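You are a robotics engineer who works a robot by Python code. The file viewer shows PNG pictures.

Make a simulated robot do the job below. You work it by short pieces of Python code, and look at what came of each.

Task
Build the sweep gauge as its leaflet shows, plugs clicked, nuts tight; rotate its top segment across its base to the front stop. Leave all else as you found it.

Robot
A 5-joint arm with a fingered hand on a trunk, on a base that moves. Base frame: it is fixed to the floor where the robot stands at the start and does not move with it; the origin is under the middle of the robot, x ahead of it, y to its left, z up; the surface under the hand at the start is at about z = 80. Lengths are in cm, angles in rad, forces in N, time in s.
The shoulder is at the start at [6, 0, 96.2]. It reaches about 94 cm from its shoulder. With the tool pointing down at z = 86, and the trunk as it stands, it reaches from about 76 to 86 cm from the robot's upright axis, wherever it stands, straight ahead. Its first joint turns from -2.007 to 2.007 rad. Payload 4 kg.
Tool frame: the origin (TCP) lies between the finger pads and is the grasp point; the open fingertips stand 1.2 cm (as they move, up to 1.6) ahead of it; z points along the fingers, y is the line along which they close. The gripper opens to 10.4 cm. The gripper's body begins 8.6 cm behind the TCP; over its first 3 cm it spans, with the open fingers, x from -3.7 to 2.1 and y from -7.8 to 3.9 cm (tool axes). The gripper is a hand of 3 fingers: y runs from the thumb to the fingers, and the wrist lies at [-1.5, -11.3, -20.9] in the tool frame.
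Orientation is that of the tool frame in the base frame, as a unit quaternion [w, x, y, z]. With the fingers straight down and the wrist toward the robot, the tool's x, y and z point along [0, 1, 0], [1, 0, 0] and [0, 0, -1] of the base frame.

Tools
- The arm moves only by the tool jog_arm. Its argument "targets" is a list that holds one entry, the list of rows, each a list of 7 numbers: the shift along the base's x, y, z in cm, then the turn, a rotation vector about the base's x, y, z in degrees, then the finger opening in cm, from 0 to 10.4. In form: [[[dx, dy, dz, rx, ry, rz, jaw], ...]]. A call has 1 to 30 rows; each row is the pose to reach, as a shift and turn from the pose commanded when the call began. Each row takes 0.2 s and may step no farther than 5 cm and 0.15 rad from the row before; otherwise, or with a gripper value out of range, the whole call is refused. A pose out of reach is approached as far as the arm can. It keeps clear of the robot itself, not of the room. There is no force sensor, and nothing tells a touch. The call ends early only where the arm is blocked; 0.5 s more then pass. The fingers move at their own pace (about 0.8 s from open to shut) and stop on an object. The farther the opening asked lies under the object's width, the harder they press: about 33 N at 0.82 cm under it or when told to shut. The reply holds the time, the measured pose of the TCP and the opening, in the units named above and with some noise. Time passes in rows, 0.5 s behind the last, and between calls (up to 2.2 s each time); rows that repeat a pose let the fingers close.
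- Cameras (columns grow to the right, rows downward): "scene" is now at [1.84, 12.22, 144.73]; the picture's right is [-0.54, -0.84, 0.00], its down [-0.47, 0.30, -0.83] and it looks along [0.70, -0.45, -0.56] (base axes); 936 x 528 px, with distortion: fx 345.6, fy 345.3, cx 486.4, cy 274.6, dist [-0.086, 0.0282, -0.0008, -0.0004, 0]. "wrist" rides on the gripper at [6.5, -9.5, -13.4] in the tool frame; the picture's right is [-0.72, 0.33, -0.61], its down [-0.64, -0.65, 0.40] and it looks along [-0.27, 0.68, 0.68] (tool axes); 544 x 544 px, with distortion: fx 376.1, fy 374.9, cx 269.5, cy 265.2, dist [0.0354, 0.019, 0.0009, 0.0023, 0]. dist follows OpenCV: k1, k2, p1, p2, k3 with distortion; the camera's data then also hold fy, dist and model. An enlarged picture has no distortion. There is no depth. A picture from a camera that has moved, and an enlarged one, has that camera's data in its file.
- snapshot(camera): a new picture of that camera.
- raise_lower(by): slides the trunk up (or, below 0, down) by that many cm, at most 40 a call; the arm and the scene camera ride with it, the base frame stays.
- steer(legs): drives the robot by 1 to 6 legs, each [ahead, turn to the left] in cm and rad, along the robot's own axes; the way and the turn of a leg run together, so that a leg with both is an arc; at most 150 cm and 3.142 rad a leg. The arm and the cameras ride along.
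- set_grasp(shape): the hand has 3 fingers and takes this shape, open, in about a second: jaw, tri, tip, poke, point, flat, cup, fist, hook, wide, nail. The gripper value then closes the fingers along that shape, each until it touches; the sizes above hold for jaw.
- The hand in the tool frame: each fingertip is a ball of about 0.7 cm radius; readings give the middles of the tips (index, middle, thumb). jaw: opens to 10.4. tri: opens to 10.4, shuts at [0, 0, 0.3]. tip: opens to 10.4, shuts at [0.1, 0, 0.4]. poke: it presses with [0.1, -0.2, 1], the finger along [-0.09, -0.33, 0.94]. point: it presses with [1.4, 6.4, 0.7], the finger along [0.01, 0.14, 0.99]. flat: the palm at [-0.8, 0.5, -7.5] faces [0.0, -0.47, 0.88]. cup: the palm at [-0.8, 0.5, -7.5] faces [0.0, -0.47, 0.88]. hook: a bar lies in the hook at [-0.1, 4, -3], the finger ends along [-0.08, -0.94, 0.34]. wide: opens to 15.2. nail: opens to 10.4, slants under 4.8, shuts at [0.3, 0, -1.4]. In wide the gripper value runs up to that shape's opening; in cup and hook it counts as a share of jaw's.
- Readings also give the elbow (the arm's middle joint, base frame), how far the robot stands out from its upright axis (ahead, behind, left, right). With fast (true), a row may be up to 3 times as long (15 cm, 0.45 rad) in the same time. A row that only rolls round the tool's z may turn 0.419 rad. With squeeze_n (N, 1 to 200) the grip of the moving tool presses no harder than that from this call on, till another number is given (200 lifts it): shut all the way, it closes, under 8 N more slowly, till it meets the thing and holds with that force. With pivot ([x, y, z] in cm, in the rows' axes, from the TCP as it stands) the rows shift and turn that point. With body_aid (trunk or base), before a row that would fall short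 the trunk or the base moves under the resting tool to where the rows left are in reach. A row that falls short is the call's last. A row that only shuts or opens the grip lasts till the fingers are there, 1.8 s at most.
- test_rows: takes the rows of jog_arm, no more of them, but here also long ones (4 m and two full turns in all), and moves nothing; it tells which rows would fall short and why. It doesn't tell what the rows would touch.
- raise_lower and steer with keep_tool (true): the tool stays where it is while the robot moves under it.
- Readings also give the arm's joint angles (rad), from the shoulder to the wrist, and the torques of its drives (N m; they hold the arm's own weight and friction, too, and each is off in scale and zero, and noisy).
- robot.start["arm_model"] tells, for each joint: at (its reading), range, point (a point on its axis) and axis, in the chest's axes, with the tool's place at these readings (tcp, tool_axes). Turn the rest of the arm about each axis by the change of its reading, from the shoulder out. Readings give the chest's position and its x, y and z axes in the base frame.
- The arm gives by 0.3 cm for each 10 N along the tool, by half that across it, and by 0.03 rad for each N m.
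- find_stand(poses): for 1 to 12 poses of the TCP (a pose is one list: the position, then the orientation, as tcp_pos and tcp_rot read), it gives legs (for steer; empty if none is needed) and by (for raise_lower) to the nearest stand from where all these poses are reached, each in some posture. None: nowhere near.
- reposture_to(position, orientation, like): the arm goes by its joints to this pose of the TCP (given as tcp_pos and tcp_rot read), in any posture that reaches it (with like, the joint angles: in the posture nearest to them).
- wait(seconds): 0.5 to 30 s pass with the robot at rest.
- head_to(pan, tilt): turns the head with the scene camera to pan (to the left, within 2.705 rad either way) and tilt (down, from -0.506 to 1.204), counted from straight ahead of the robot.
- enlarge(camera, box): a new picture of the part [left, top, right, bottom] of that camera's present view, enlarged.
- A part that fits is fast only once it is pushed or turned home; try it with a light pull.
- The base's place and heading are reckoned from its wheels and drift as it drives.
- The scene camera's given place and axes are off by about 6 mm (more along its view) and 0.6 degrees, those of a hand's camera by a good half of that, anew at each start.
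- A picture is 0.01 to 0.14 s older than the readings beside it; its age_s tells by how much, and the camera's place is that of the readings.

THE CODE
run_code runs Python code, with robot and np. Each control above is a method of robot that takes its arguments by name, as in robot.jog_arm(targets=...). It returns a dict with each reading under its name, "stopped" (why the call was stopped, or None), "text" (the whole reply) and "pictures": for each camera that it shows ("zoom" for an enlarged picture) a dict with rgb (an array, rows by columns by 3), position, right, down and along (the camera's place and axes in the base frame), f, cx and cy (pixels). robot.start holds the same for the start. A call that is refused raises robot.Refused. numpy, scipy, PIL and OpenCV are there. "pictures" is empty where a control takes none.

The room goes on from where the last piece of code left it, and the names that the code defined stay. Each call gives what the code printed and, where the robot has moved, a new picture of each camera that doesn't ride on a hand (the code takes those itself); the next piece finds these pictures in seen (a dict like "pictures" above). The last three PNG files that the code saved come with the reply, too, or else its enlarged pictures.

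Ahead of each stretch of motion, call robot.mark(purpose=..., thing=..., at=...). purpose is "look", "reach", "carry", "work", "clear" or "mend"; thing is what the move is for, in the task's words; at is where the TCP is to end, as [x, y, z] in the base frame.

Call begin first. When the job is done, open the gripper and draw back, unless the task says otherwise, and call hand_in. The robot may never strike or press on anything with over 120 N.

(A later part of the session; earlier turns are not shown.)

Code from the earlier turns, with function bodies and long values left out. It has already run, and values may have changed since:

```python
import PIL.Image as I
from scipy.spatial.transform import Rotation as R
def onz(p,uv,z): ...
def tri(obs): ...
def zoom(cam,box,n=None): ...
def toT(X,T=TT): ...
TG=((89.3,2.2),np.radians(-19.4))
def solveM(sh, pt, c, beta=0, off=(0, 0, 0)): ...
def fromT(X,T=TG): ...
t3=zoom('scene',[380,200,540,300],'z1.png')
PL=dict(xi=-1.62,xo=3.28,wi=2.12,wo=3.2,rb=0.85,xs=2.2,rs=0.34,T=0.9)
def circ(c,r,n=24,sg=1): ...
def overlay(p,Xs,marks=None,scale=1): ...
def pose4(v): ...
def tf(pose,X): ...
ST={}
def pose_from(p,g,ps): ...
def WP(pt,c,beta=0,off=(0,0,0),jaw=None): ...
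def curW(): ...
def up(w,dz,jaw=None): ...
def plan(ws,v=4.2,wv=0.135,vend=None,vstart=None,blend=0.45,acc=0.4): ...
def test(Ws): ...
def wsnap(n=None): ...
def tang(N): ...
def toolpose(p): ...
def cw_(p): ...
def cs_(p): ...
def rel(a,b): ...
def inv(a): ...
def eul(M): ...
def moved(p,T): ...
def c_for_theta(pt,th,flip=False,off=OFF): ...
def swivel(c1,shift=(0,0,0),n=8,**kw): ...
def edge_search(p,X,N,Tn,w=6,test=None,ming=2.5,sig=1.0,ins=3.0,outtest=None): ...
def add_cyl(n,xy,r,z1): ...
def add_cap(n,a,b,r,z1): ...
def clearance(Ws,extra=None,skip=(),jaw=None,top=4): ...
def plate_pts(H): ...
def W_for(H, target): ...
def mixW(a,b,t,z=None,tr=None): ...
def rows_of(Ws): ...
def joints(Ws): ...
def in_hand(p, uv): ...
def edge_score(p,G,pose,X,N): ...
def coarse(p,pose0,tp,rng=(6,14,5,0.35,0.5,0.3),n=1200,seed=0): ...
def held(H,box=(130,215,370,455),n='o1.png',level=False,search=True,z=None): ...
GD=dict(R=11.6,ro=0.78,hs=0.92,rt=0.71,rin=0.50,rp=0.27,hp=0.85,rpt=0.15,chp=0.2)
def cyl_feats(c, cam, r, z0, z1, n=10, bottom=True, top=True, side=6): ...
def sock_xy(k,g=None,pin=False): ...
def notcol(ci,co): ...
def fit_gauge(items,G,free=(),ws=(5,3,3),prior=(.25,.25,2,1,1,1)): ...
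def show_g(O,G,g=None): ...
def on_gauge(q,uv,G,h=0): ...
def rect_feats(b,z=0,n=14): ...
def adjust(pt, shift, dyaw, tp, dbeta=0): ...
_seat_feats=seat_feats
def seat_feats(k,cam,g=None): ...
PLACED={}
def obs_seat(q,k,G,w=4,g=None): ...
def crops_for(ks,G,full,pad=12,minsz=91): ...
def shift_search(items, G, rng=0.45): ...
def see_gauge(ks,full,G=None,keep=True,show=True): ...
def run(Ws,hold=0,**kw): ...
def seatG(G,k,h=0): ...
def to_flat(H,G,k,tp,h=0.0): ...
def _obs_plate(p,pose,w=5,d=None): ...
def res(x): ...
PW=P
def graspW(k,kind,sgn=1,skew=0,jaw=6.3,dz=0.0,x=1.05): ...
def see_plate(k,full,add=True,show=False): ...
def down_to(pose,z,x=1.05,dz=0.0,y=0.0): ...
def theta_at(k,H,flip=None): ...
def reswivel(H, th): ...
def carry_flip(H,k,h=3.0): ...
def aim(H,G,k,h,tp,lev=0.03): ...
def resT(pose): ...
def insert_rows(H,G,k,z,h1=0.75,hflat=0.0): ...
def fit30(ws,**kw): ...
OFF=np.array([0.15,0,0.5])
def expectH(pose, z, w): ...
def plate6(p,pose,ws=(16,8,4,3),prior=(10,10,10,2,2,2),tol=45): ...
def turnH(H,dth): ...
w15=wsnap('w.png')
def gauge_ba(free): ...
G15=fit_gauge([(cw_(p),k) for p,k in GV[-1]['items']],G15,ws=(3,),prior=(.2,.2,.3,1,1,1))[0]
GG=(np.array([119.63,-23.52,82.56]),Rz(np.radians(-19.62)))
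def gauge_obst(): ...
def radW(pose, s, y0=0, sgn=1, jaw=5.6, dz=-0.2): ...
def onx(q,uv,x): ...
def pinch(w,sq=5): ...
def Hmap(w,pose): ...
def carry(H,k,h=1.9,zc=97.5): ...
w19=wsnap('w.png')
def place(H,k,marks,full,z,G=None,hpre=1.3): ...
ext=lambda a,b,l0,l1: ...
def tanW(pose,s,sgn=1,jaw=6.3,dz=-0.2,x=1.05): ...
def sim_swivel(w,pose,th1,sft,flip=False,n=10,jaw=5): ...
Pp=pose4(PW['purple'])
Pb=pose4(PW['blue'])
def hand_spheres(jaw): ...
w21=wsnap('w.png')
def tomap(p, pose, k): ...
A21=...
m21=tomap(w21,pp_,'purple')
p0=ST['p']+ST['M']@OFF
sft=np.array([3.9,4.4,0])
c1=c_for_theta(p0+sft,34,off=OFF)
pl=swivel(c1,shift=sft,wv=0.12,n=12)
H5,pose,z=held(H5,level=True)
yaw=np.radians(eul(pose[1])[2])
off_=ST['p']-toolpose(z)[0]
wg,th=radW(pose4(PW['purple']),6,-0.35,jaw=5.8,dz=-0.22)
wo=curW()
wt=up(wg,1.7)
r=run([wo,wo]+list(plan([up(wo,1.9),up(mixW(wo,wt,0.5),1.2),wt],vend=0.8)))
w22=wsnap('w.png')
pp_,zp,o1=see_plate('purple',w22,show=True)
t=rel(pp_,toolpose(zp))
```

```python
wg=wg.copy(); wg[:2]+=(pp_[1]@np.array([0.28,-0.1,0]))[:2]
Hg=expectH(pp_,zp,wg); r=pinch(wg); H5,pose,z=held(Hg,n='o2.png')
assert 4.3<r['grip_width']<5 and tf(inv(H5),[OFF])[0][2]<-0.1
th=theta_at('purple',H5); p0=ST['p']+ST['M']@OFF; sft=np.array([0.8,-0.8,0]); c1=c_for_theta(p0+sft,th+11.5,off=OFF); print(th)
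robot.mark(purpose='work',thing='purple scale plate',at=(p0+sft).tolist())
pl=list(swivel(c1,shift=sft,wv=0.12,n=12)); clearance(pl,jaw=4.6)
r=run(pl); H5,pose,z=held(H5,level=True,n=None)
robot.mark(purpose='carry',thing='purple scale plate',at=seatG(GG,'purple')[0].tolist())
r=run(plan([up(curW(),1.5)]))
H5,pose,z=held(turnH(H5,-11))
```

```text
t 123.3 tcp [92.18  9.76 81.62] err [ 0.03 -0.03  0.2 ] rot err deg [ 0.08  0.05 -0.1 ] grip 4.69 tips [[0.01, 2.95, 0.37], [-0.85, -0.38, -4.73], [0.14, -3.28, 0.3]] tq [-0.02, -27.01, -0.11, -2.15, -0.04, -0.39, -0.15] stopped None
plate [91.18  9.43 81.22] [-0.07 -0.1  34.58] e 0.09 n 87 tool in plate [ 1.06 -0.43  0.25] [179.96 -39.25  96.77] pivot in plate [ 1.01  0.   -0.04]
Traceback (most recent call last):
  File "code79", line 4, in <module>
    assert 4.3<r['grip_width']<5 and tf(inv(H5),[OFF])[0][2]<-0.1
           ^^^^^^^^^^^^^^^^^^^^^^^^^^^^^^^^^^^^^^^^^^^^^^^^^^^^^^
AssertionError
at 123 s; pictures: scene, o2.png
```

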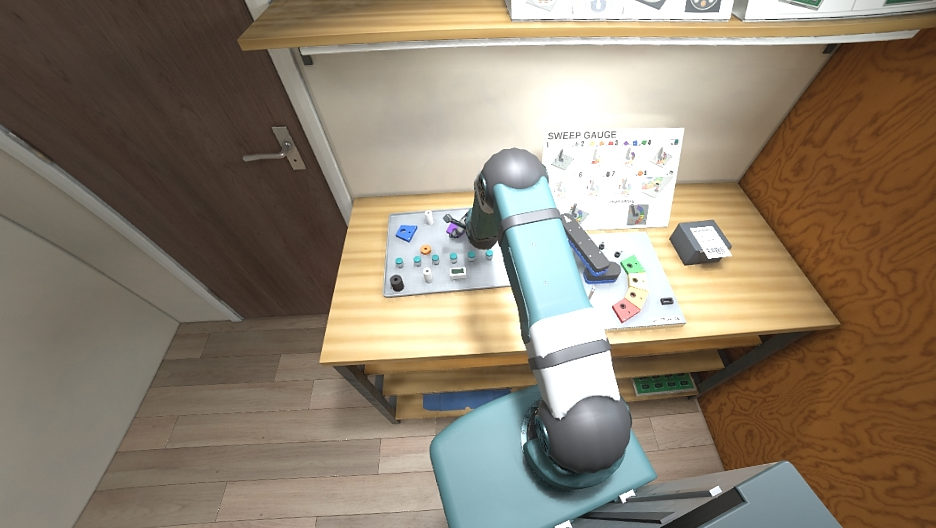

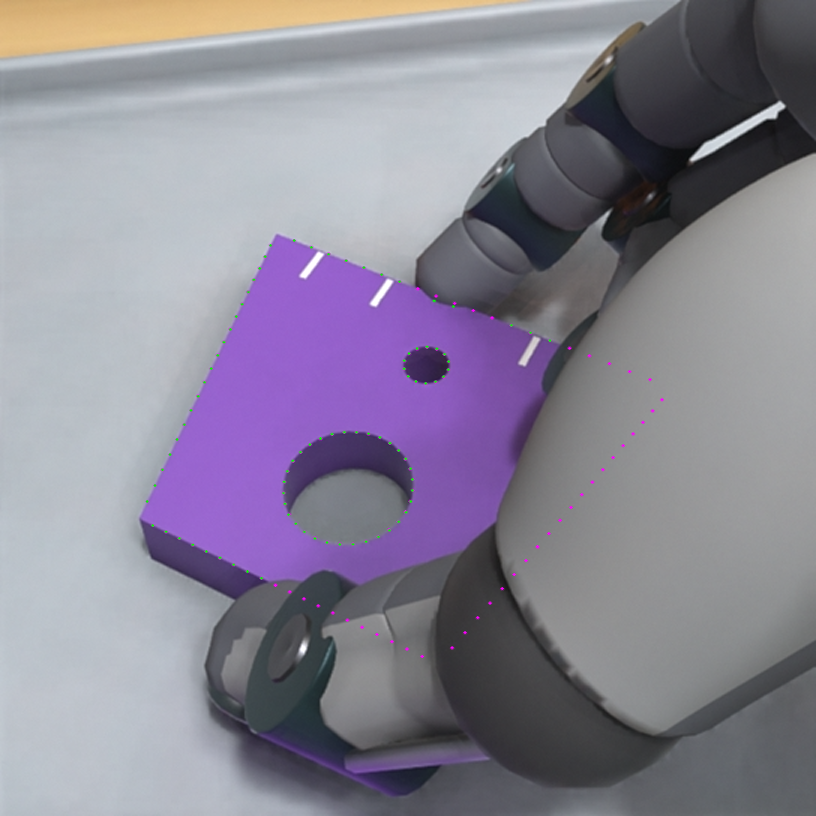

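```python
th=theta_at('purple',H5); p0=ST['p']+ST['M']@OFF; sft=np.array([0.8,-0.8,0]); c1=c_for_theta(p0+sft,th+11.5,off=OFF); print(th)
robot.mark(purpose='work',thing='purple scale plate',at=(p0+sft).tolist())
pl=list(swivel(c1,shift=sft,wv=0.12,n=12)); clearance(pl,jaw=4.6)
r=run(pl); H5,pose,z=held(H5,level=True,n='o2.png')
assert tf(inv(H5),[OFF])[0][2]<-0.14
robot.mark(purpose='carry',thing='purple scale plate',at=seatG(GG,'purple')[0].tolist())
r=run(plan([up(curW(),1.5)]))
H5,pose,z=held(turnH(H5,-11))
```

```text
4.382171378876459
clear: [('roller1', (2.9, 0, 11)), ('spacer1', (3.9, 13, 7)), ('rimB', (4.1, 6, 7)), ('plug5', (4.4, 0, 12))]
t 126.5 tcp [92.9   9.36 81.6 ] err [ 0.23  0.05 -0.05] rot err deg [-0.33 -0.14 -0.14] grip 4.55 tips [[-0.01, 2.89, 0.35], [-0.93, -0.37, -5.67], [-0.02, -2.98, 0.36]] tq [-0.7, -31.26, -0.14, -3.27, -0.04, -0.5, 0.04] stopped None
plate [92.94  8.42 81.21] [-1.14  0.14 98.01] e 0.10 n 83 tool in plate [1.02 0.05 0.28] [180.    14.81  96.08] pivot in plate [ 1.02  0.07 -0.24]
t 127.3 tcp [92.83  9.34 83.14] err [ 0.16  0.03 -0.01] rot err deg [-0.34 -0.03 -0.13] grip 4.55 tips [[-0.01, 2.89, 0.35], [-0.93, -0.37, -5.67], [-0.02, -2.98, 0.36]] tq [-0.3, -30.79, -0.19, -3.9, -0.03, -0.6, 0.04] stopped None
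plate [92.96  8.4  82.63] [-12.85  -0.56  98.65] e 0.15 n 84 tool in plate [ 1.02 -0.03  0.31] [179.67   2.98  95.48] pivot in plate [ 1.01  0.1  -0.2 ]
at 127 s; pictures: scene, o2.png, o1.png
```

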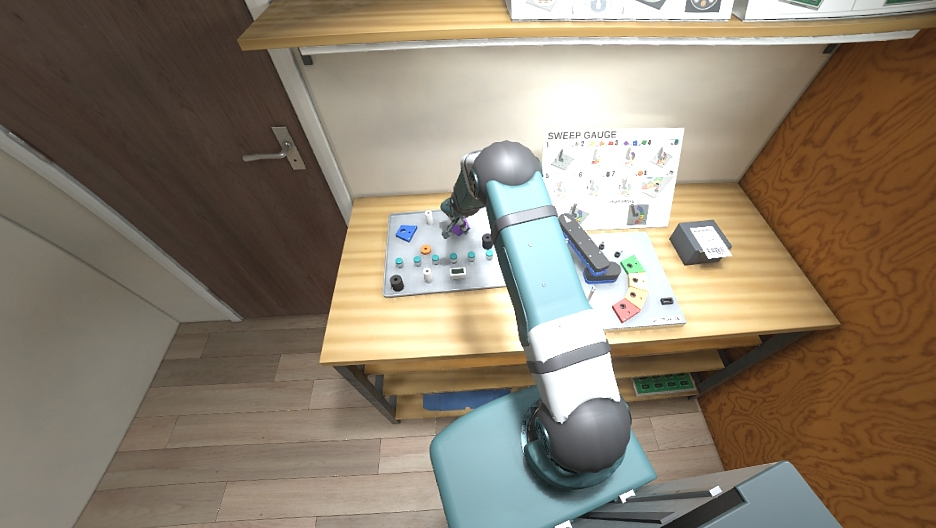

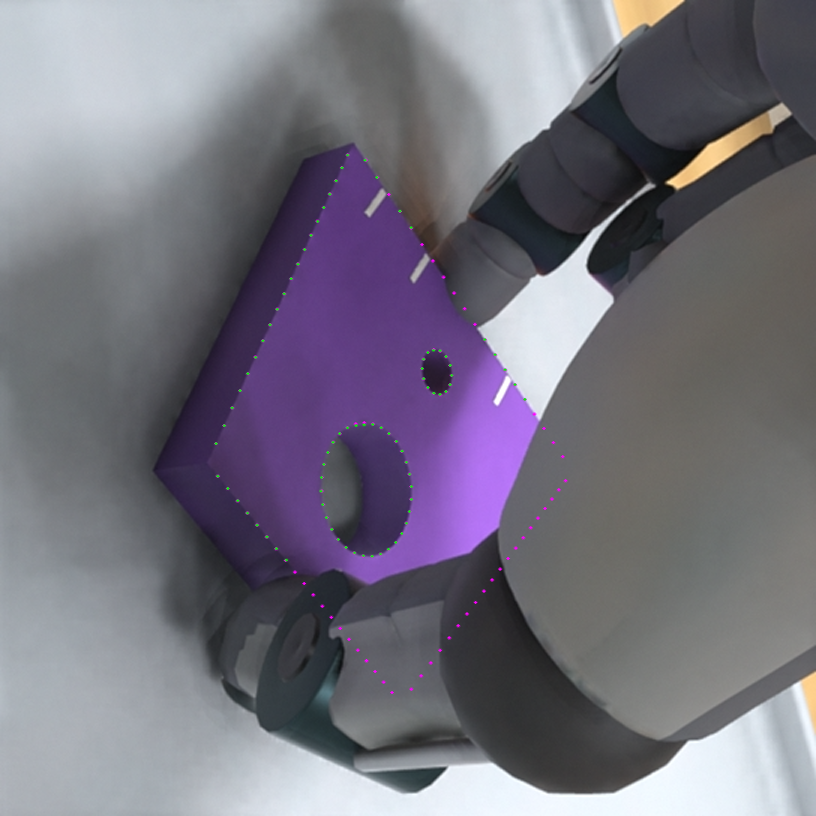

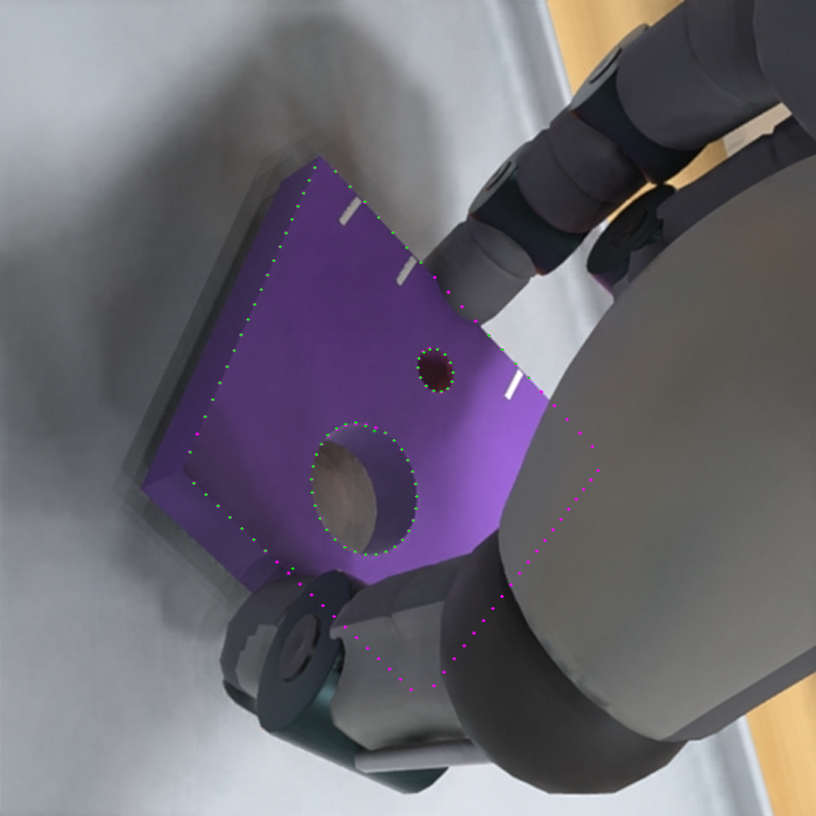

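```python
pl=carry(H5,'purple'); clearance([W_for(H5,seatG(GG,'purple'))],jaw=5.2)
r=run(pl)
w23=wsnap('w.png'); H5,pose,z=held(H5)
```

```text
tilt at target [-0.49 -0.05 -0.  ]
clear: [('top', (2.5, 17, 4)), ('leaf0', (4.0, 17, 6)), ('lower', (4.2, 17, 1)), ('leaf1', (4.4, 7, 5))]
q min [ 0.04  0.56  1.48 -0.11 -0.42] max [ 0.74  0.98  1.83  0.13 -0.1 ] D 48.3..56.3
   tilt at target [-0.49 -0.05 -0.  ]
clear: [('top', (1.6, 0, 4)), ('leaf0', (2.9, 0, 7)), ('lower', (3.8, 0, 1)), ('studR', (4.4, 0, 15))]
t 131.3 tcp [129.08 -15.03  85.7 ] err [ 0.25 -0.01 -0.05] rot err deg [-0.19  0.12  0.01] grip 4.55 tips [[-0.01, 2.89, 0.35], [-0.92, -0.31, -5.72], [0.07, -3.24, 0.27]] tq [-0.44, -28.45, -0.03, -3.27, -0.03, -0.66, 0.01] stopped None
plate [128.15 -15.5   85.28] [-0.55 -0.39 42.7 ] e 0.12 n 85 tool in plate [ 1.05 -0.06  0.32] [-179.81    2.96   95.63] pivot in plate [ 1.03  0.06 -0.19]
at 131 s; pictures: scene, w.png, o1.png
```

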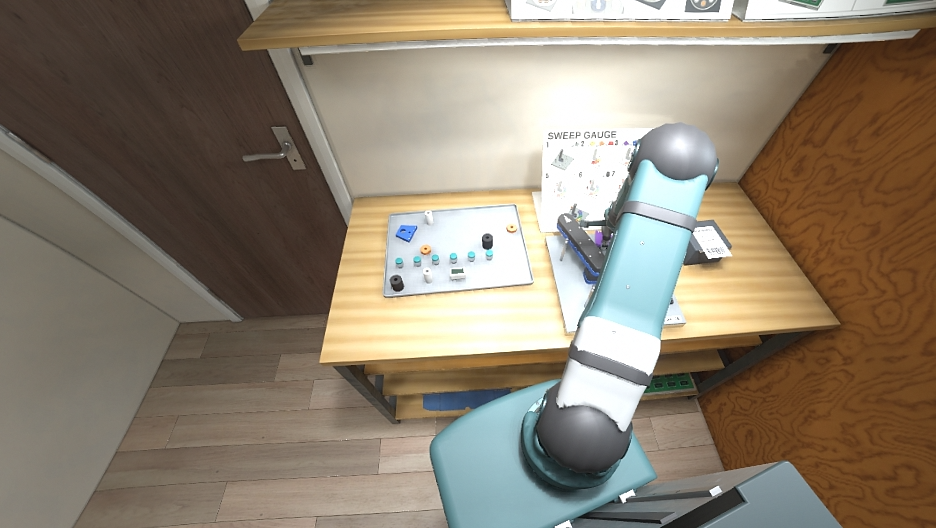

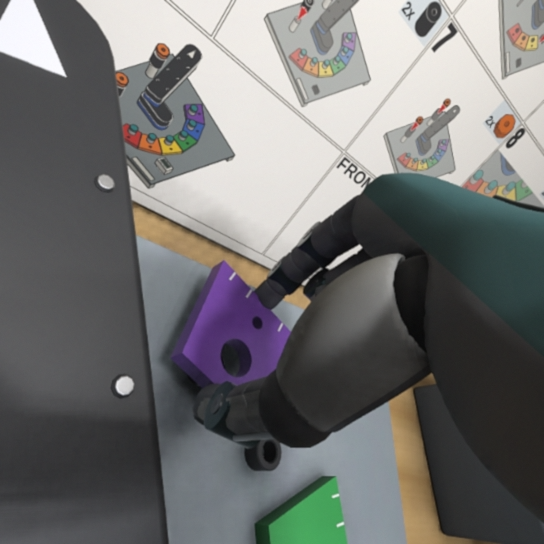

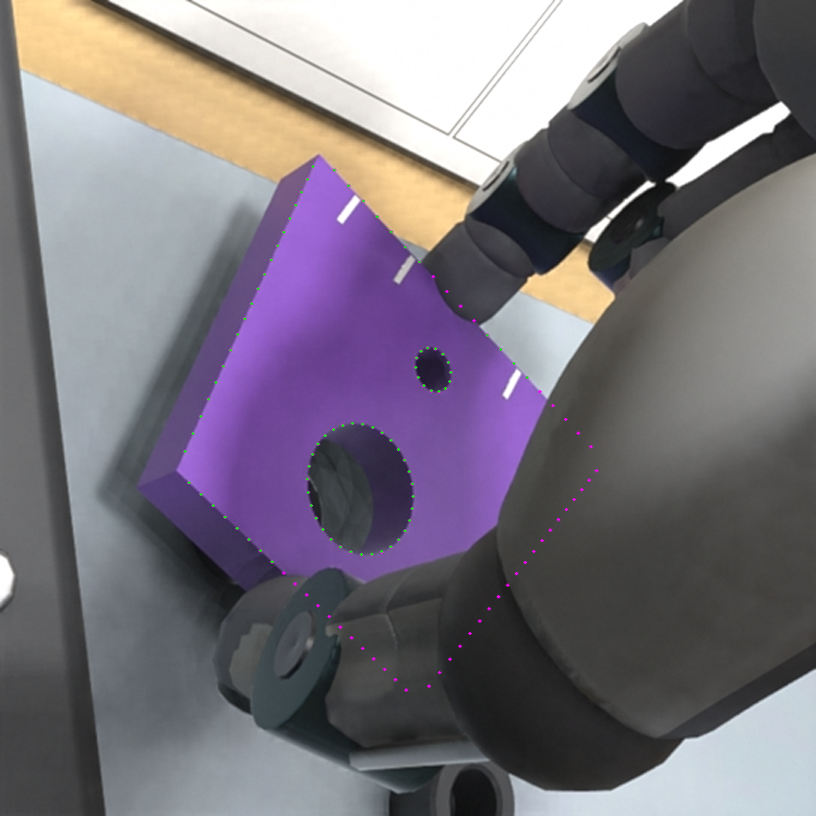

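```python
G19=fit_gauge([(cw_(w19),'blue'),(cw_(w19),'purple'),(cw_(w19),'top yellow')],(np.array([119.71,-23.44,82.57]),R.from_euler('xyz',[-0.09,0.09,-19.66],degrees=True).as_matrix()),ws=(2,2),prior=(.03,.03,.03,.05,.05,.05))[0]
print(on_gauge(cw_(w19),[[0,286],[189,188],[270,241]],G19)); print(on_gauge(cw_(w15),[[130,3],[283,96],[310,215],[372,480]],G15))
_sf2=seat_feats
def line_feats(a,b,nrm,n=30):
    X=np.linspace(np.array(a,float),np.array(b,float),n); N=np.tile(np.array(nrm,float),(n,1)); return X,N,tang(N)
def seat_feats(k,cam,g=None):
    g=g or GD
    if k=='edge rear': return line_feats((-2,g['yr'],0),(20,g['yr'],0),(0,1,0),45)
    if k=='edge right': return line_feats((g['xr'],-4,0),(g['xr'],15,0),(1,0,0),40)
    if k.startswith('sock '):
        f=_seat_feats(k[5:],cam,g); return [a[:84] for a in f]
    return _sf2(k,cam,g)
_os2=obs_seat
def obs_seat(q,k,G,w=4,g=None):
    if k.startswith('edge'):
        cam=tf(inv(G),[q['position']])[0]; X,N,Tn=seat_feats(k,cam,g)
        uv,n,ok=edge_search(q,tf(G,X),N@G[1].T,Tn@G[1].T,w=w,test=lambda a,b:a[2]>a[0] and a[2]-a[0]<45 and a.mean()>90 and abs(a[1]-0.5*(a[0]+a[2]))<10 and b[0]>b[2]+25,ming=1.5,ins=2.0)
        if ok.any(): ok[ok]&=~in_hand(q,uv[ok])
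        return np.where(ok)[0],uv[ok],n[ok],cam
    return _os2(q,k,G,w,g)
GD.update(yr=15.85,xr=20.9)
for q,G in((cw_(w19),G19),(cw_(w15),G15)):
    _,g,O=fit_gauge([(q,'edge rear'),(q,'edge right')],G,free=('yr','xr'),ws=(6,3),prior=(.001,)*6); print(g['yr'],g['xr'])
```

```text
gauge [119.72 -23.41  82.58] [ -0.08   0.09 -19.66] e 0.34 n [110, 80, 18] sd [0.032, 0.03, 0.027, 0.007, 0.01, 0.018]
[[ 7.56 15.82  0.  ]
 [21.17 15.76  0.  ]
 [21.14  7.92  0.  ]]
[[  7.14  15.88   0.  ]
 [ 21.31  15.71   0.  ]
 [ 21.24   3.14   0.  ]
 [ 21.1  -15.77   0.  ]]
gauge [119.72 -23.41  82.58] [ -0.08   0.09 -19.66] e 0.07 n [25, 18] sd [0.001, 0.001, 0.001, 0.001, 0.001, 0.001, 0.013, 0.017]
15.816550752685385 21.278173424649633
gauge [119.61 -23.44  82.49] [  0.09  -0.04 -19.6 ] e 0.05 n [0, 26] sd [0.001, 0.001, 0.001, 0.001, 0.001, 0.001, 31622.777, 0.02]
15.853169858314864 21.190763746059215
at 131 s; pictures: none, as the robot has not moved
```

```python
GD.update(yr=15.8,xr=21.2)
mk=['sock blue','plate green','edge rear','edge right']
G23=see_gauge(mk,w23,keep=False); pt,sh,dy=aim(H5,G23,'purple',1.3,toolpose(z))
def thru(k,G,pose,box=(190,310,281,401),n='o1.png'):
    q=cw_(zoom('wrist',box)); I.fromarray(overlay(q,[tf(G,seat_feats(k,tf(inv(G),[q['position']])[0])[0]),tf(pose,circ((0,0,0),PL['rb'],40)[0])],scale=1.5)).save(n)
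thru('purple',G23,pose)
```

```text
gauge [119.59 -23.25  82.58] [ -0.22   0.04 -20.03] e 0.33 n [17, 32, 11, 16] sd [0.102, 0.059, 0.07, 0.024, 0.015, 0.034]
in seat axes: hole [ 0.04 -0.07  1.77] pin hole [ 0.04 -0.06  1.79] angles [-0.48 -0.6   0.23]
at 131 s; pictures: o1.png
```

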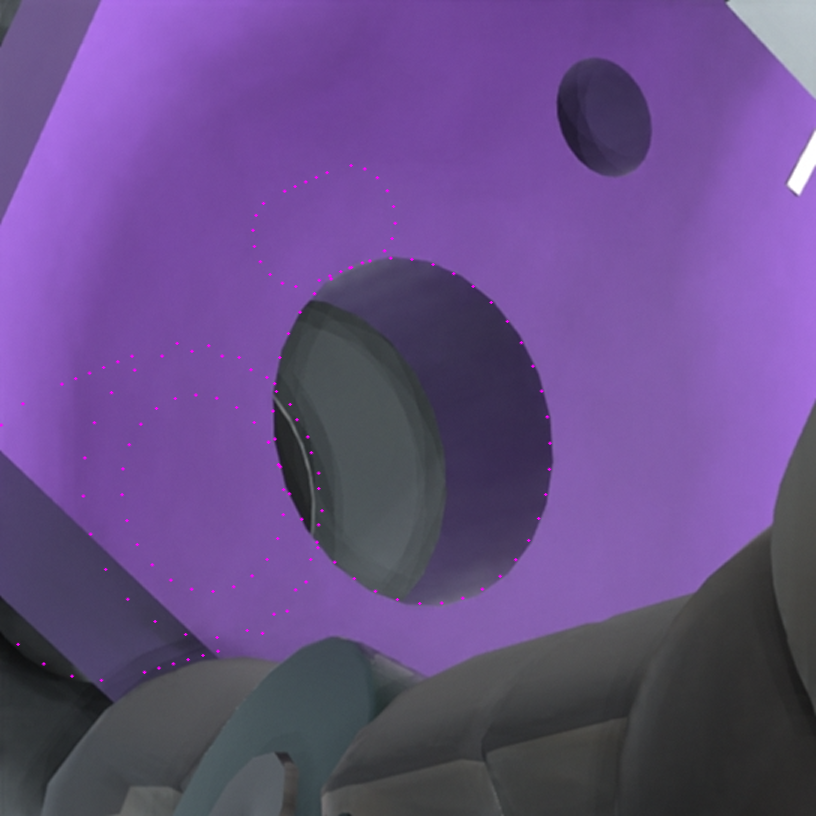

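```python
H5,G24,z=place(H5,'purple',mk,w23,z,G23)
```

```text
gauge [119.59 -23.25  82.57] [ -0.28  -0.   -20.07] e 0.35 n [17, 32, 11, 16] sd [0.093, 0.059, 0.074, 0.024, 0.015, 0.034]
in seat axes: hole [ 0.03 -0.07  1.78] pin hole [ 0.03 -0.06  1.81] angles [-0.42 -0.64  0.27]
t 132.0 tcp [128.93 -14.94  85.19] err [ 0.17  0.06 -0.08] rot err deg [-0.24 -0.09  0.28] grip 4.55 tips [[-0.01, 2.89, 0.35], [-0.92, -0.31, -5.72], [0.07, -3.24, 0.27]] tq [-1.1, -27.84, 0.01, -3.15, -0.06, -0.67, 0.07] stopped None
plate [128.02 -15.69  84.84] [-0.5  -0.41 42.65] e 0.08 n 85 tool in plate [ 1.05 -0.06  0.32] [-179.8     3.01   95.62] pivot in plate [ 1.03  0.06 -0.19]
gauge [119.58 -23.35  82.6 ] [ -0.26   0.03 -20.13] e 0.24 n [16, 32, 10, 16] sd [0.093, 0.056, 0.07, 0.024, 0.014, 0.034]
in seat axes: hole [-0.1  -0.04  1.31] pin hole [-0.1  -0.03  1.34] angles [-0.41 -0.66  0.28]
t 132.9 tcp [129.01 -14.75  85.2 ] err [ 0.19  0.16 -0.05] rot err deg [ 0.01  0.08 -0.06] grip 4.55 tips [[-0.01, 2.89, 0.35], [-0.92, -0.31, -5.72], [0.07, -3.24, 0.27]] tq [-0.35, -27.47, -0.07, -3.39, -0.04, -0.71, -0.03] stopped None
plate [128.19 -15.57  84.77] [-0.05 -0.38 42.04] e 0.09 n 85 tool in plate [ 1.05 -0.07  0.31] [-179.83    2.99   95.62] pivot in plate [ 1.03  0.06 -0.19]
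gauge [119.72 -23.39  82.49] [ -0.25  -0.06 -20.06] e 0.27 n [20, 31, 10, 16] sd [0.083, 0.052, 0.062, 0.022, 0.013, 0.03]
in seat axes: hole [0.03 0.05 1.34] pin hole [0.03 0.03 1.36] angles [ 0.12 -0.57 -0.41]
in seat axes: hole [0.03 0.05 1.34] pin hole [0.03 0.03 1.36] angles [ 0.12 -0.57 -0.41]
t 134.8 tcp [128.93 -14.96  83.85] err [ 0.1  -0.   -0.05] rot err deg [-0.16 -0.02 -0.07] grip 4.56 tips [[-0.01, 2.89, 0.35], [-0.92, -0.31, -5.72], [0.18, -3.2, 0.31]] tq [-0.38, -28.33, -0.1, -3.24, -0.06, -0.68, 0.0] stopped None
plate [128.07 -15.49  83.44] [ 0.   -0.34 41.  ] e 0.07 n 77 tool in plate [ 1.04 -0.13  0.32] [-179.96    3.3    97.16] pivot in plate [ 1.03 -0.01 -0.19]
gauge [119.55 -23.29  82.61] [ -0.4    0.09 -20.05] e 0.21 n [24, 30, 12, 17] sd [0.063, 0.045, 0.054, 0.016, 0.011, 0.023]
in seat axes: hole [ 0.05  0.   -0.07] pin hole [ 0.05 -0.05 -0.04] angles [ 0.12 -0.73 -1.45]
at 135 s; pictures: scene, w.png, o1.png
```

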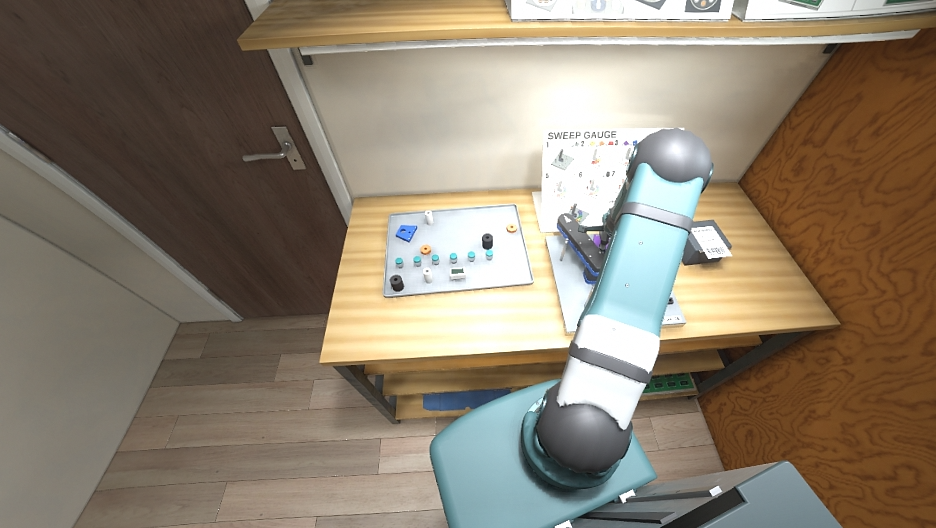

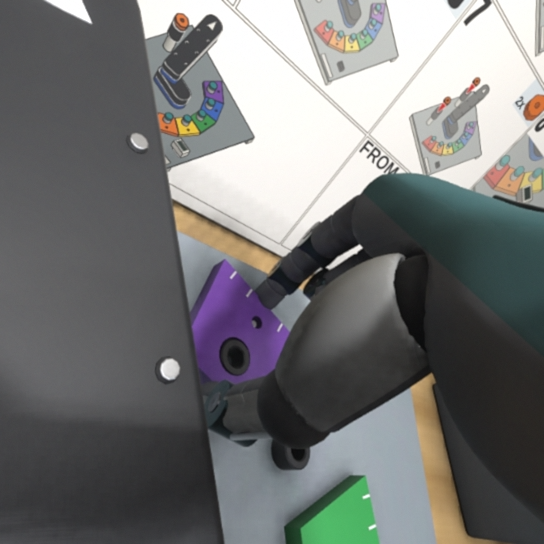

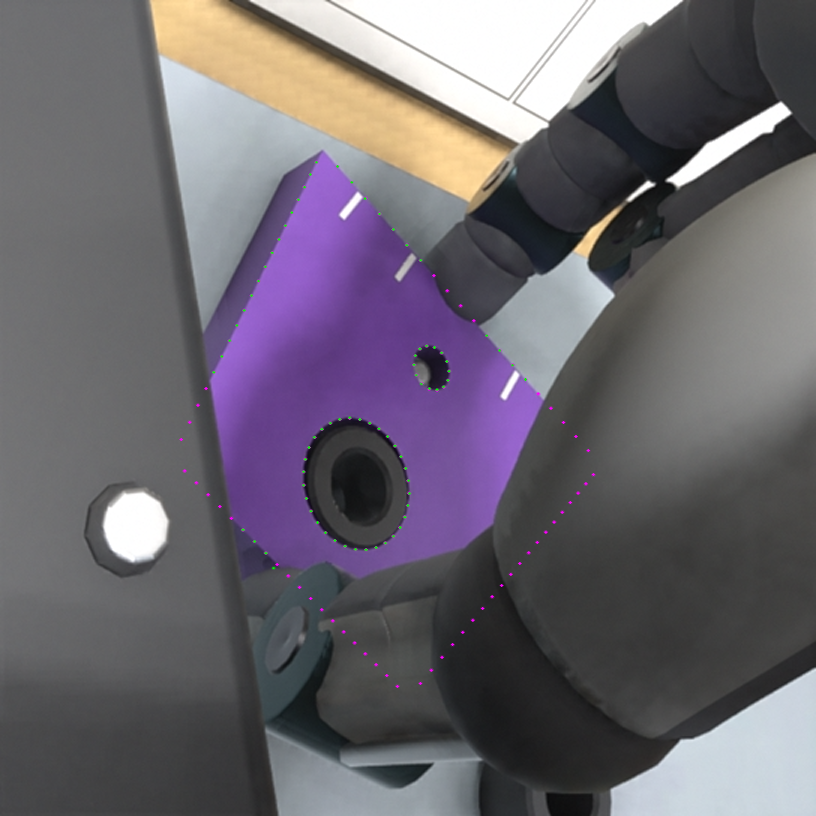

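```python
PLACED['purple']=seatG((np.zeros(3),np.eye(3)),'purple')
Lf=onz(m21,[[5,52],[165,51]],81.05); add_cap('rimL',*ext(Lf[0],Lf[1],22,1),0.3,81.1); print(toT(Lf,TG))
wg,th=radW(Pb,-6,0.35,sgn=-1,jaw=5.8,dz=-0.24); print(th); clearance([wg])
P1=sim_swivel(wg,Pb,-24,np.array([-0.4,-0.6,0]),jaw=4.6)
spot=fromT([14.6,-7.7,81.13])[0]; c_re=c_for_theta(spot,-15.06,False,OFF); print('axis wanted',c_re)
wf=WP(spot,c_re+180-5,off=OFF,jaw=4.6); print(solveM(ST['sh'],spot,c_re+175,0,OFF)[2]); clearance([wf]); joints([wf])
robot.mark(purpose='clear',thing='purple scale plate',at=(ST['p']+[0,0,8]).tolist())
wo=curW(); wo[5]=5.2; r=run([wo],hold=1)
robot.mark(purpose='reach',thing='blue scale plate',at=wg[:3].tolist())
w0_=curW(); wt=up(wg,2.0); a=mixW(w0_,wt,0,93,0.0); a[:2]+=[0.6,0]; b=mixW(w0_,wt,0.12,97,0.2); b[:2]+=[0,-2]
pl,fast=fit30([a,b,mixW(w0_,wt,0.9,94,1),up(wt,3),wt],vend=0.8); clearance(pl); joints(pl)
```

```text
[[-21.22   3.53  81.05]
 [-21.28  14.28  81.05]]
32.9336861473007
clear: [('rimL', (0.3, 0, 6)), ('nut2', (3.2, 0, 1)), ('spacer2', (4.2, 0, 15)), ('roller2', (4.5, 0, 15))]
 turn -68 plate clear [('rimL', 1.5), ('spacer1', 3.3), ('nut2', 4.2)]
clear: [('rimL', (0.7, 0, 6)), ('spacer1', (3.0, 9, 8)), ('nut2', (3.6, 3, 1)), ('rimB', (3.9, 7, 7))]
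q min [-0.21  1.17  1.08 -0.14 -0.82] max [-0.14  1.22  1.28  0.2   0.64] D 60.1..63.4
axis wanted 50.401660014935715
-27.92908821560147
clear: [('plug6', (1.6, 0, 9)), ('rimF', (2.0, 0, 6)), ('roller1', (3.0, 0, 4)), ('rimR', (3.8, 0, 0))]
q min [ 0.16  1.44  0.71  1.77 -2.42] max [ 0.16  1.44  0.71  1.77 -2.42] D 67.6..67.6
t 136.1 tcp [128.91 -14.97  83.86] err [ 0.08 -0.01 -0.04] rot err deg [-0.16 -0.02 -0.07] grip 5.13 tips [[-0.08, 3.16, 0.36], [-0.91, -0.38, -4.85], [-0.03, -3.4, 0.23]] tq [-0.25, -27.83, -0.16, -3.21, -0.02, -0.65, 0.0] stopped None
clear: [('rimL', (2.0, 19, 5)), ('top', (2.6, 0, 3)), ('leaf0', (3.8, 0, 6)), ('studR', (3.8, 5, 0))]
q min [-0.21  0.53  1.29 -0.12 -0.82] max [ 0.75  1.13  1.96  0.02 -0.1 ] D 44.8..59.9
at 136 s; pictures: scene
```

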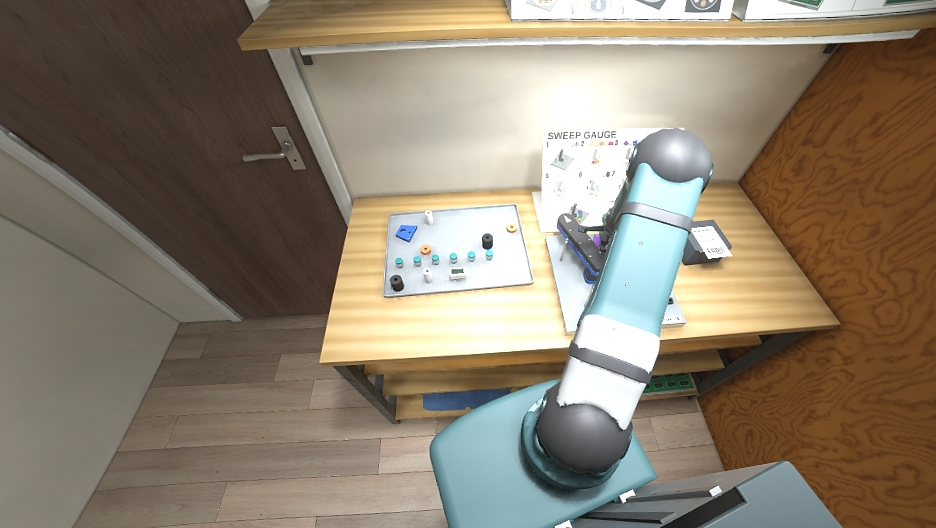

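```python
pl[:,5]=np.minimum(pl[:,5],5.5); wg[5]=5.5
r=run(pl)
w25=wsnap('w.png'); pb_,zb,o1=see_plate('blue',w25,show=True); t=rel(pb_,toolpose(zb)); print('pivot in plate',tf(t,[OFF])[0],eul(t[1]), tf(rel(Pb,(wg[:3],pose_from(wg[:3],wg[3],wg[4]))),[OFF]))
```

```text
t 140.6 tcp [76.98 14.97 83.4 ] err [ 0.24 -0.16 -0.21] rot err deg [-0.11  0.12 -0.42] grip 5.42 tips [[0.03, 3.48, 0.41], [-0.88, -0.4, -4.85], [-0.06, -3.53, 0.29]] tq [-0.56, -32.96, -0.04, -3.76, -0.07, -0.78, 0.0] stopped None
blue seen-map [0.02 0.11 0.06] [-0.2  -0.09  0.07] e 0.15 n 102 tool by picture - cmd [ 0.06 -0.11 -0.07]
pivot in plate [ 0.92 -0.13  1.63] [179.76  32.84 -96.59] [[ 0.74  0.03 -0.24]]
at 141 s; pictures: scene, w.png, o1.png
```

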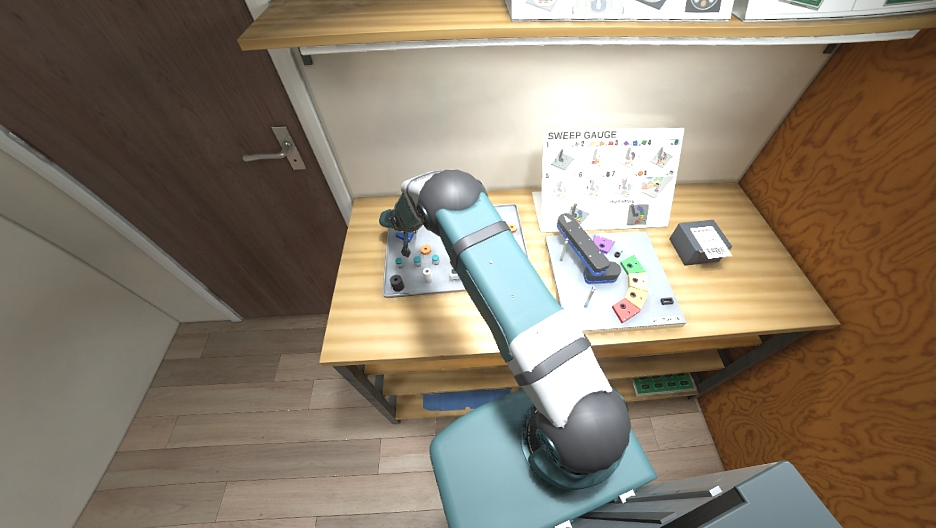

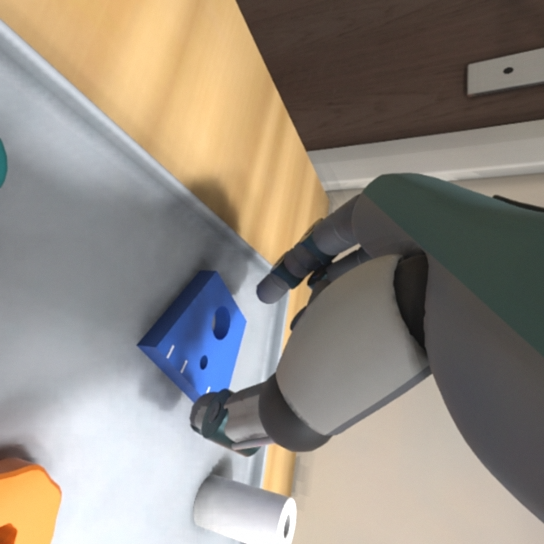

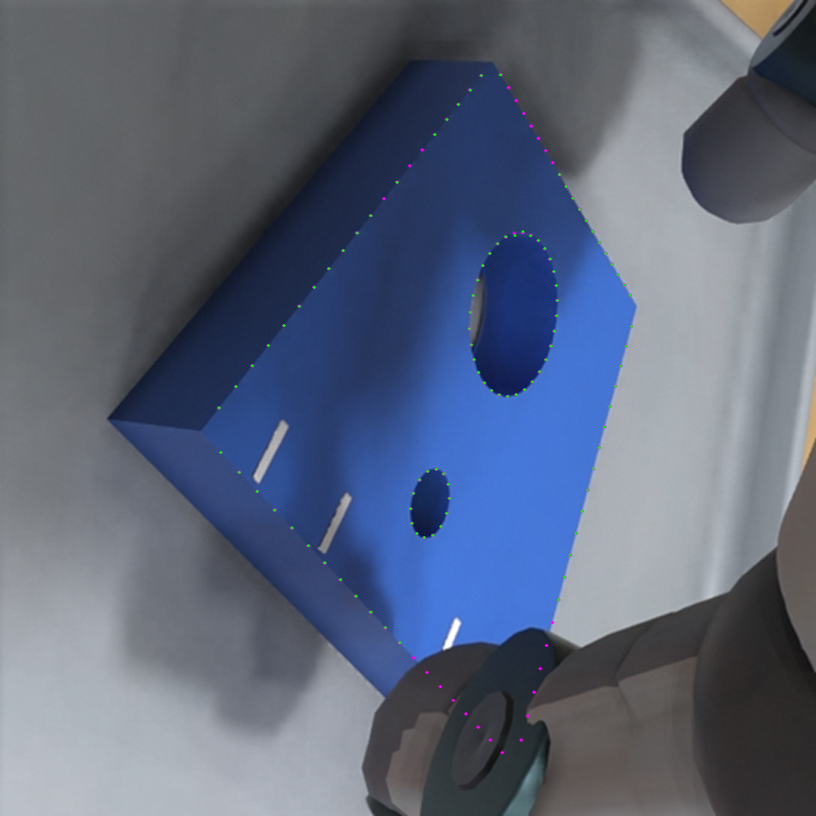

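```python
wg[:2]+=(pb_[1]@np.array([-0.1,0.08,0]))[:2]
Hg=expectH(pb_,zb,wg); r=pinch(wg); H6,pose,z=held(Hg,n=None)
assert 4.3<r['grip_width']<5 and tf(inv(H6),[OFF])[0][2]<-0.1
p0=ST['p']+ST['M']@OFF; sft=np.array([-0.2,-0.7,0]); c1=c_for_theta(p0+sft,-27,off=OFF)
robot.mark(purpose='work',thing='blue scale plate',at=(p0+sft).tolist())
pl=list(swivel(c1,shift=sft,wv=0.12,n=12)); clearance(pl,jaw=4.6)
r=run(pl); H6,pose,z=held(H6,level=True,n='o2.png')
assert tf(inv(H6),[OFF])[0][2]<-0.13
robot.mark(purpose='carry',thing='blue scale plate',at=spot.tolist())
r=run(plan([up(curW(),1.5)]))
H6,pose,z=held(turnH(H6,11))
```

```text
t 142.7 tcp [76.92 15.23 81.57] err [ 0.21 -0.03 -0.04] rot err deg [-0.05  0.26 -0.38] grip 4.7 tips [[-0.03, 2.84, 0.39], [-0.91, -0.41, -5.23], [-0.08, -3.16, 0.25]] tq [-0.73, -30.48, 0.03, -3.17, -0.04, -0.44, 0.09] stopped None
plate [76.13 15.7  81.29] [ -0.23  -0.31 -40.28] e 0.09 n 73 tool in plate [0.73 0.   0.22] [179.46  32.95 -96.29] pivot in plate [ 0.74  0.15 -0.28]
clear: [('rimL', (0.7, 0, 6)), ('spacer1', (2.4, 14, 8)), ('nut2', (3.7, 6, 1)), ('rimB', (3.9, 11, 7))]
t 146.1 tcp [77.08 14.59 81.65] err [0.14 0.09 0.16] rot err deg [-0.35 -0.02 -0.37] grip 4.7 tips [[-0.03, 2.84, 0.39], [-0.92, -0.43, -5.61], [0.05, -3.13, 0.3]] tq [-1.22, -29.72, -0.18, -3.28, -0.04, -0.55, -0.03] stopped None
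plate [77.01 15.52 81.38] [  -2.44   -0.74 -111.3 ] e 0.10 n 85 tool in plate [0.83 0.37 0.18] [179.3  -24.61 -95.49] pivot in plate [ 0.79  0.03 -0.21]
t 147.0 tcp [77.03 14.42 82.93] err [ 0.09 -0.08 -0.06] rot err deg [-0.19 -0.08 -0.16] grip 4.7 tips [[-0.03, 2.84, 0.39], [-0.92, -0.43, -5.61], [0.05, -3.13, 0.3]] tq [-0.44, -32.64, -0.15, -4.24, -0.04, -0.69, -0.04] stopped None
plate [76.95 15.26 82.7 ] [ -15.24    0.57 -111.45] e 0.12 n 87 tool in plate [0.83 0.29 0.26] [179.31 -11.6  -95.42] pivot in plate [ 0.8   0.04 -0.2 ]
at 147 s; pictures: scene, o2.png, o1.png
```

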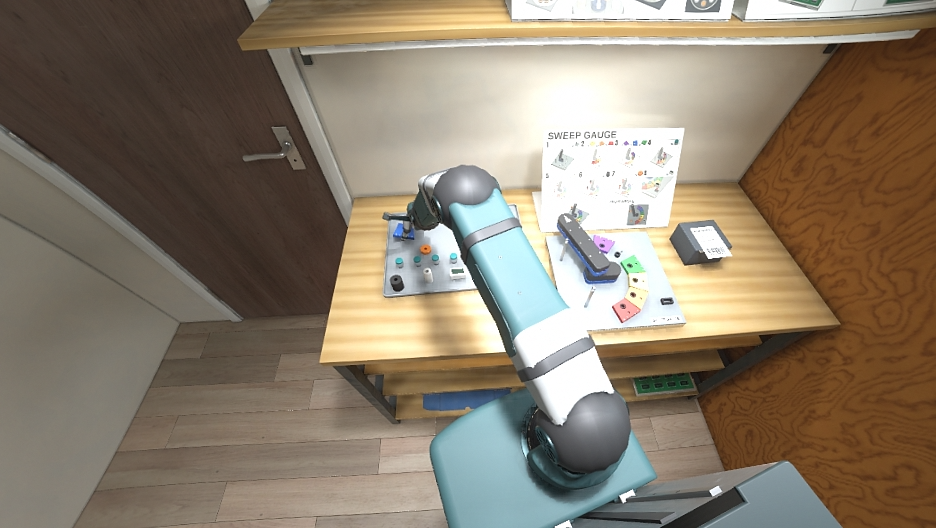

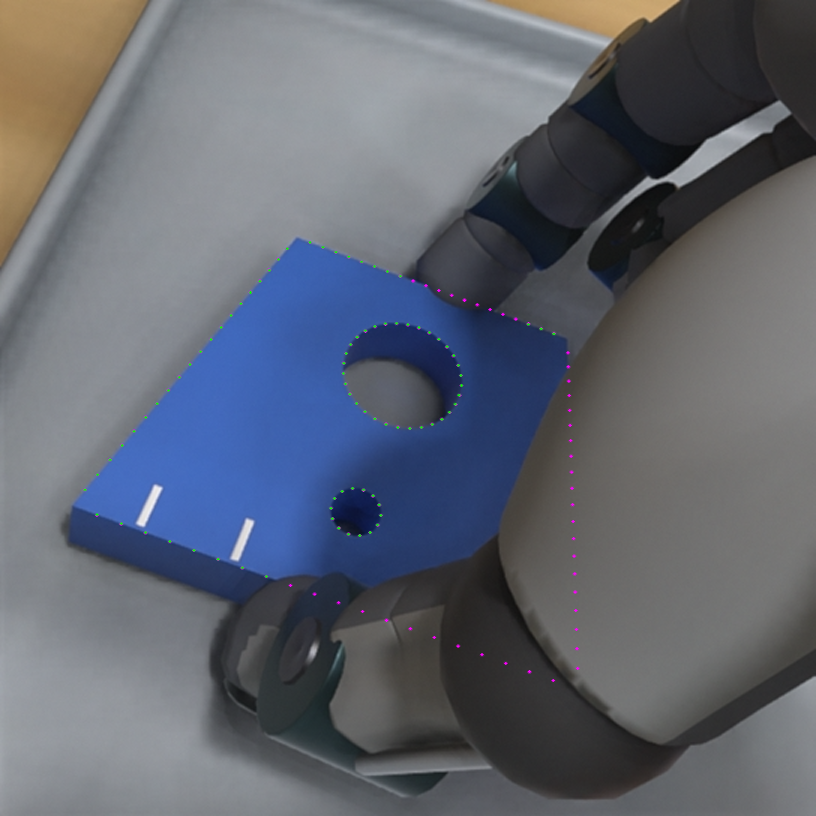

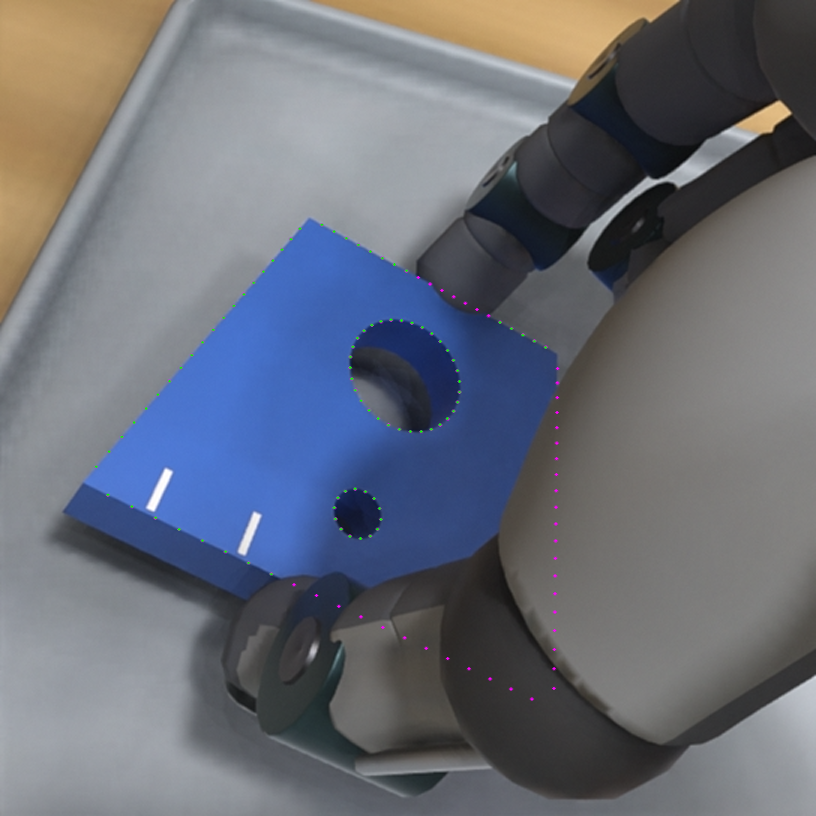

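```python
spot[2]=81.2
wf=WP(spot,c_re+180-5.4,off=OFF,jaw=0); w0_=curW()
pl,fast=fit30([mixW(w0_,wf,0,88,0.03),mixW(w0_,wf,0.6,92,0.35),mixW(w0_,wf,1,91,0.8),mixW(w0_,wf,1,85,0.99),wf],vend=0.45)
test(pl); clearance(pl,plate_pts(H6),jaw=4.6,top=6); joints(pl); print(fast,len(pl)); print(min(tf((w[:3],pose_from(w[:3],w[3],w[4])),plate_pts(H6))[:,2].min() for w in pl[2:-6]))
```

```text
27 rows: every row is in reach
fingertips at the last pose, as now bent (base frame): [[98.5, -11.8, 81.2], [98.2, -6.9, 86.0], [102.7, -7.6, 81.3]]
clear: [('plug6', (1.6, 26, 9)), ('rimR', (1.9, 26, 41)), ('rimF', (2.1, 26, 6)), ('roller1', (3.0, 26, 4)), ('rimL', (3.8, 0, 41)), ('spacer1', (4.2, 0, 7))]
q min [-0.14  0.84  0.7  -0.04 -2.41] max [0.16 1.45 1.44 1.78 0.66] D 57.1..67.7
False 27
85.56838493889424
at 147 s; pictures: scene
```

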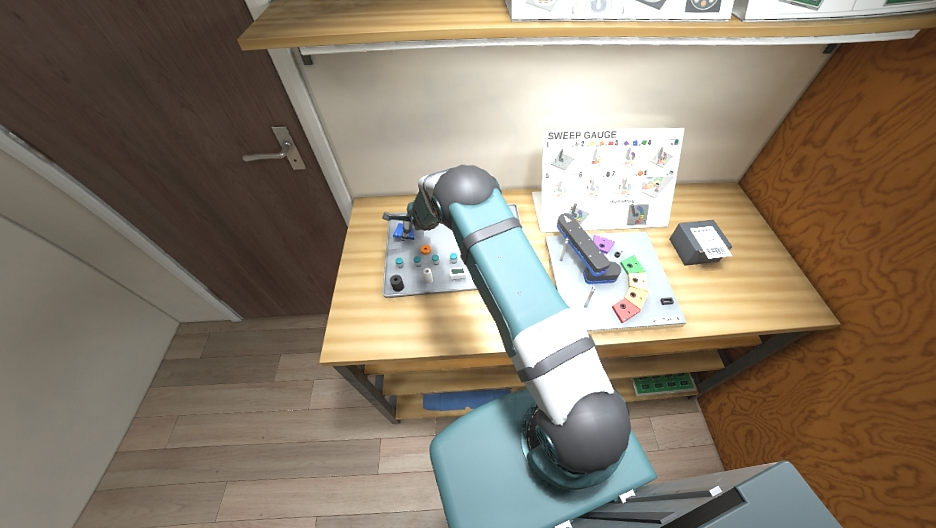

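```python
r=run(pl)
H6,pose,z=held(H6,level=True,n='o2.png')
```

```text
t 152.8 tcp [100.33  -9.64  81.69] err [0.08 0.01 0.12] rot err deg [-0.   -0.15 -0.23] grip 4.7 tips [[-0.03, 2.84, 0.39], [-0.92, -0.27, -5.72], [0.19, -3.2, 0.3]] tq [-0.9, -31.67, -0.11, -3.53, -0.05, 0.33, -0.07] stopped None
plate [ 99.82 -10.64  81.32] [-2.18 -0.51 49.4 ] e 0.04 n 85 tool in plate [0.82 0.43 0.18] [179.27 -26.33 -94.26] pivot in plate [ 0.79  0.08 -0.2 ]
at 153 s; pictures: scene, o2.png
```

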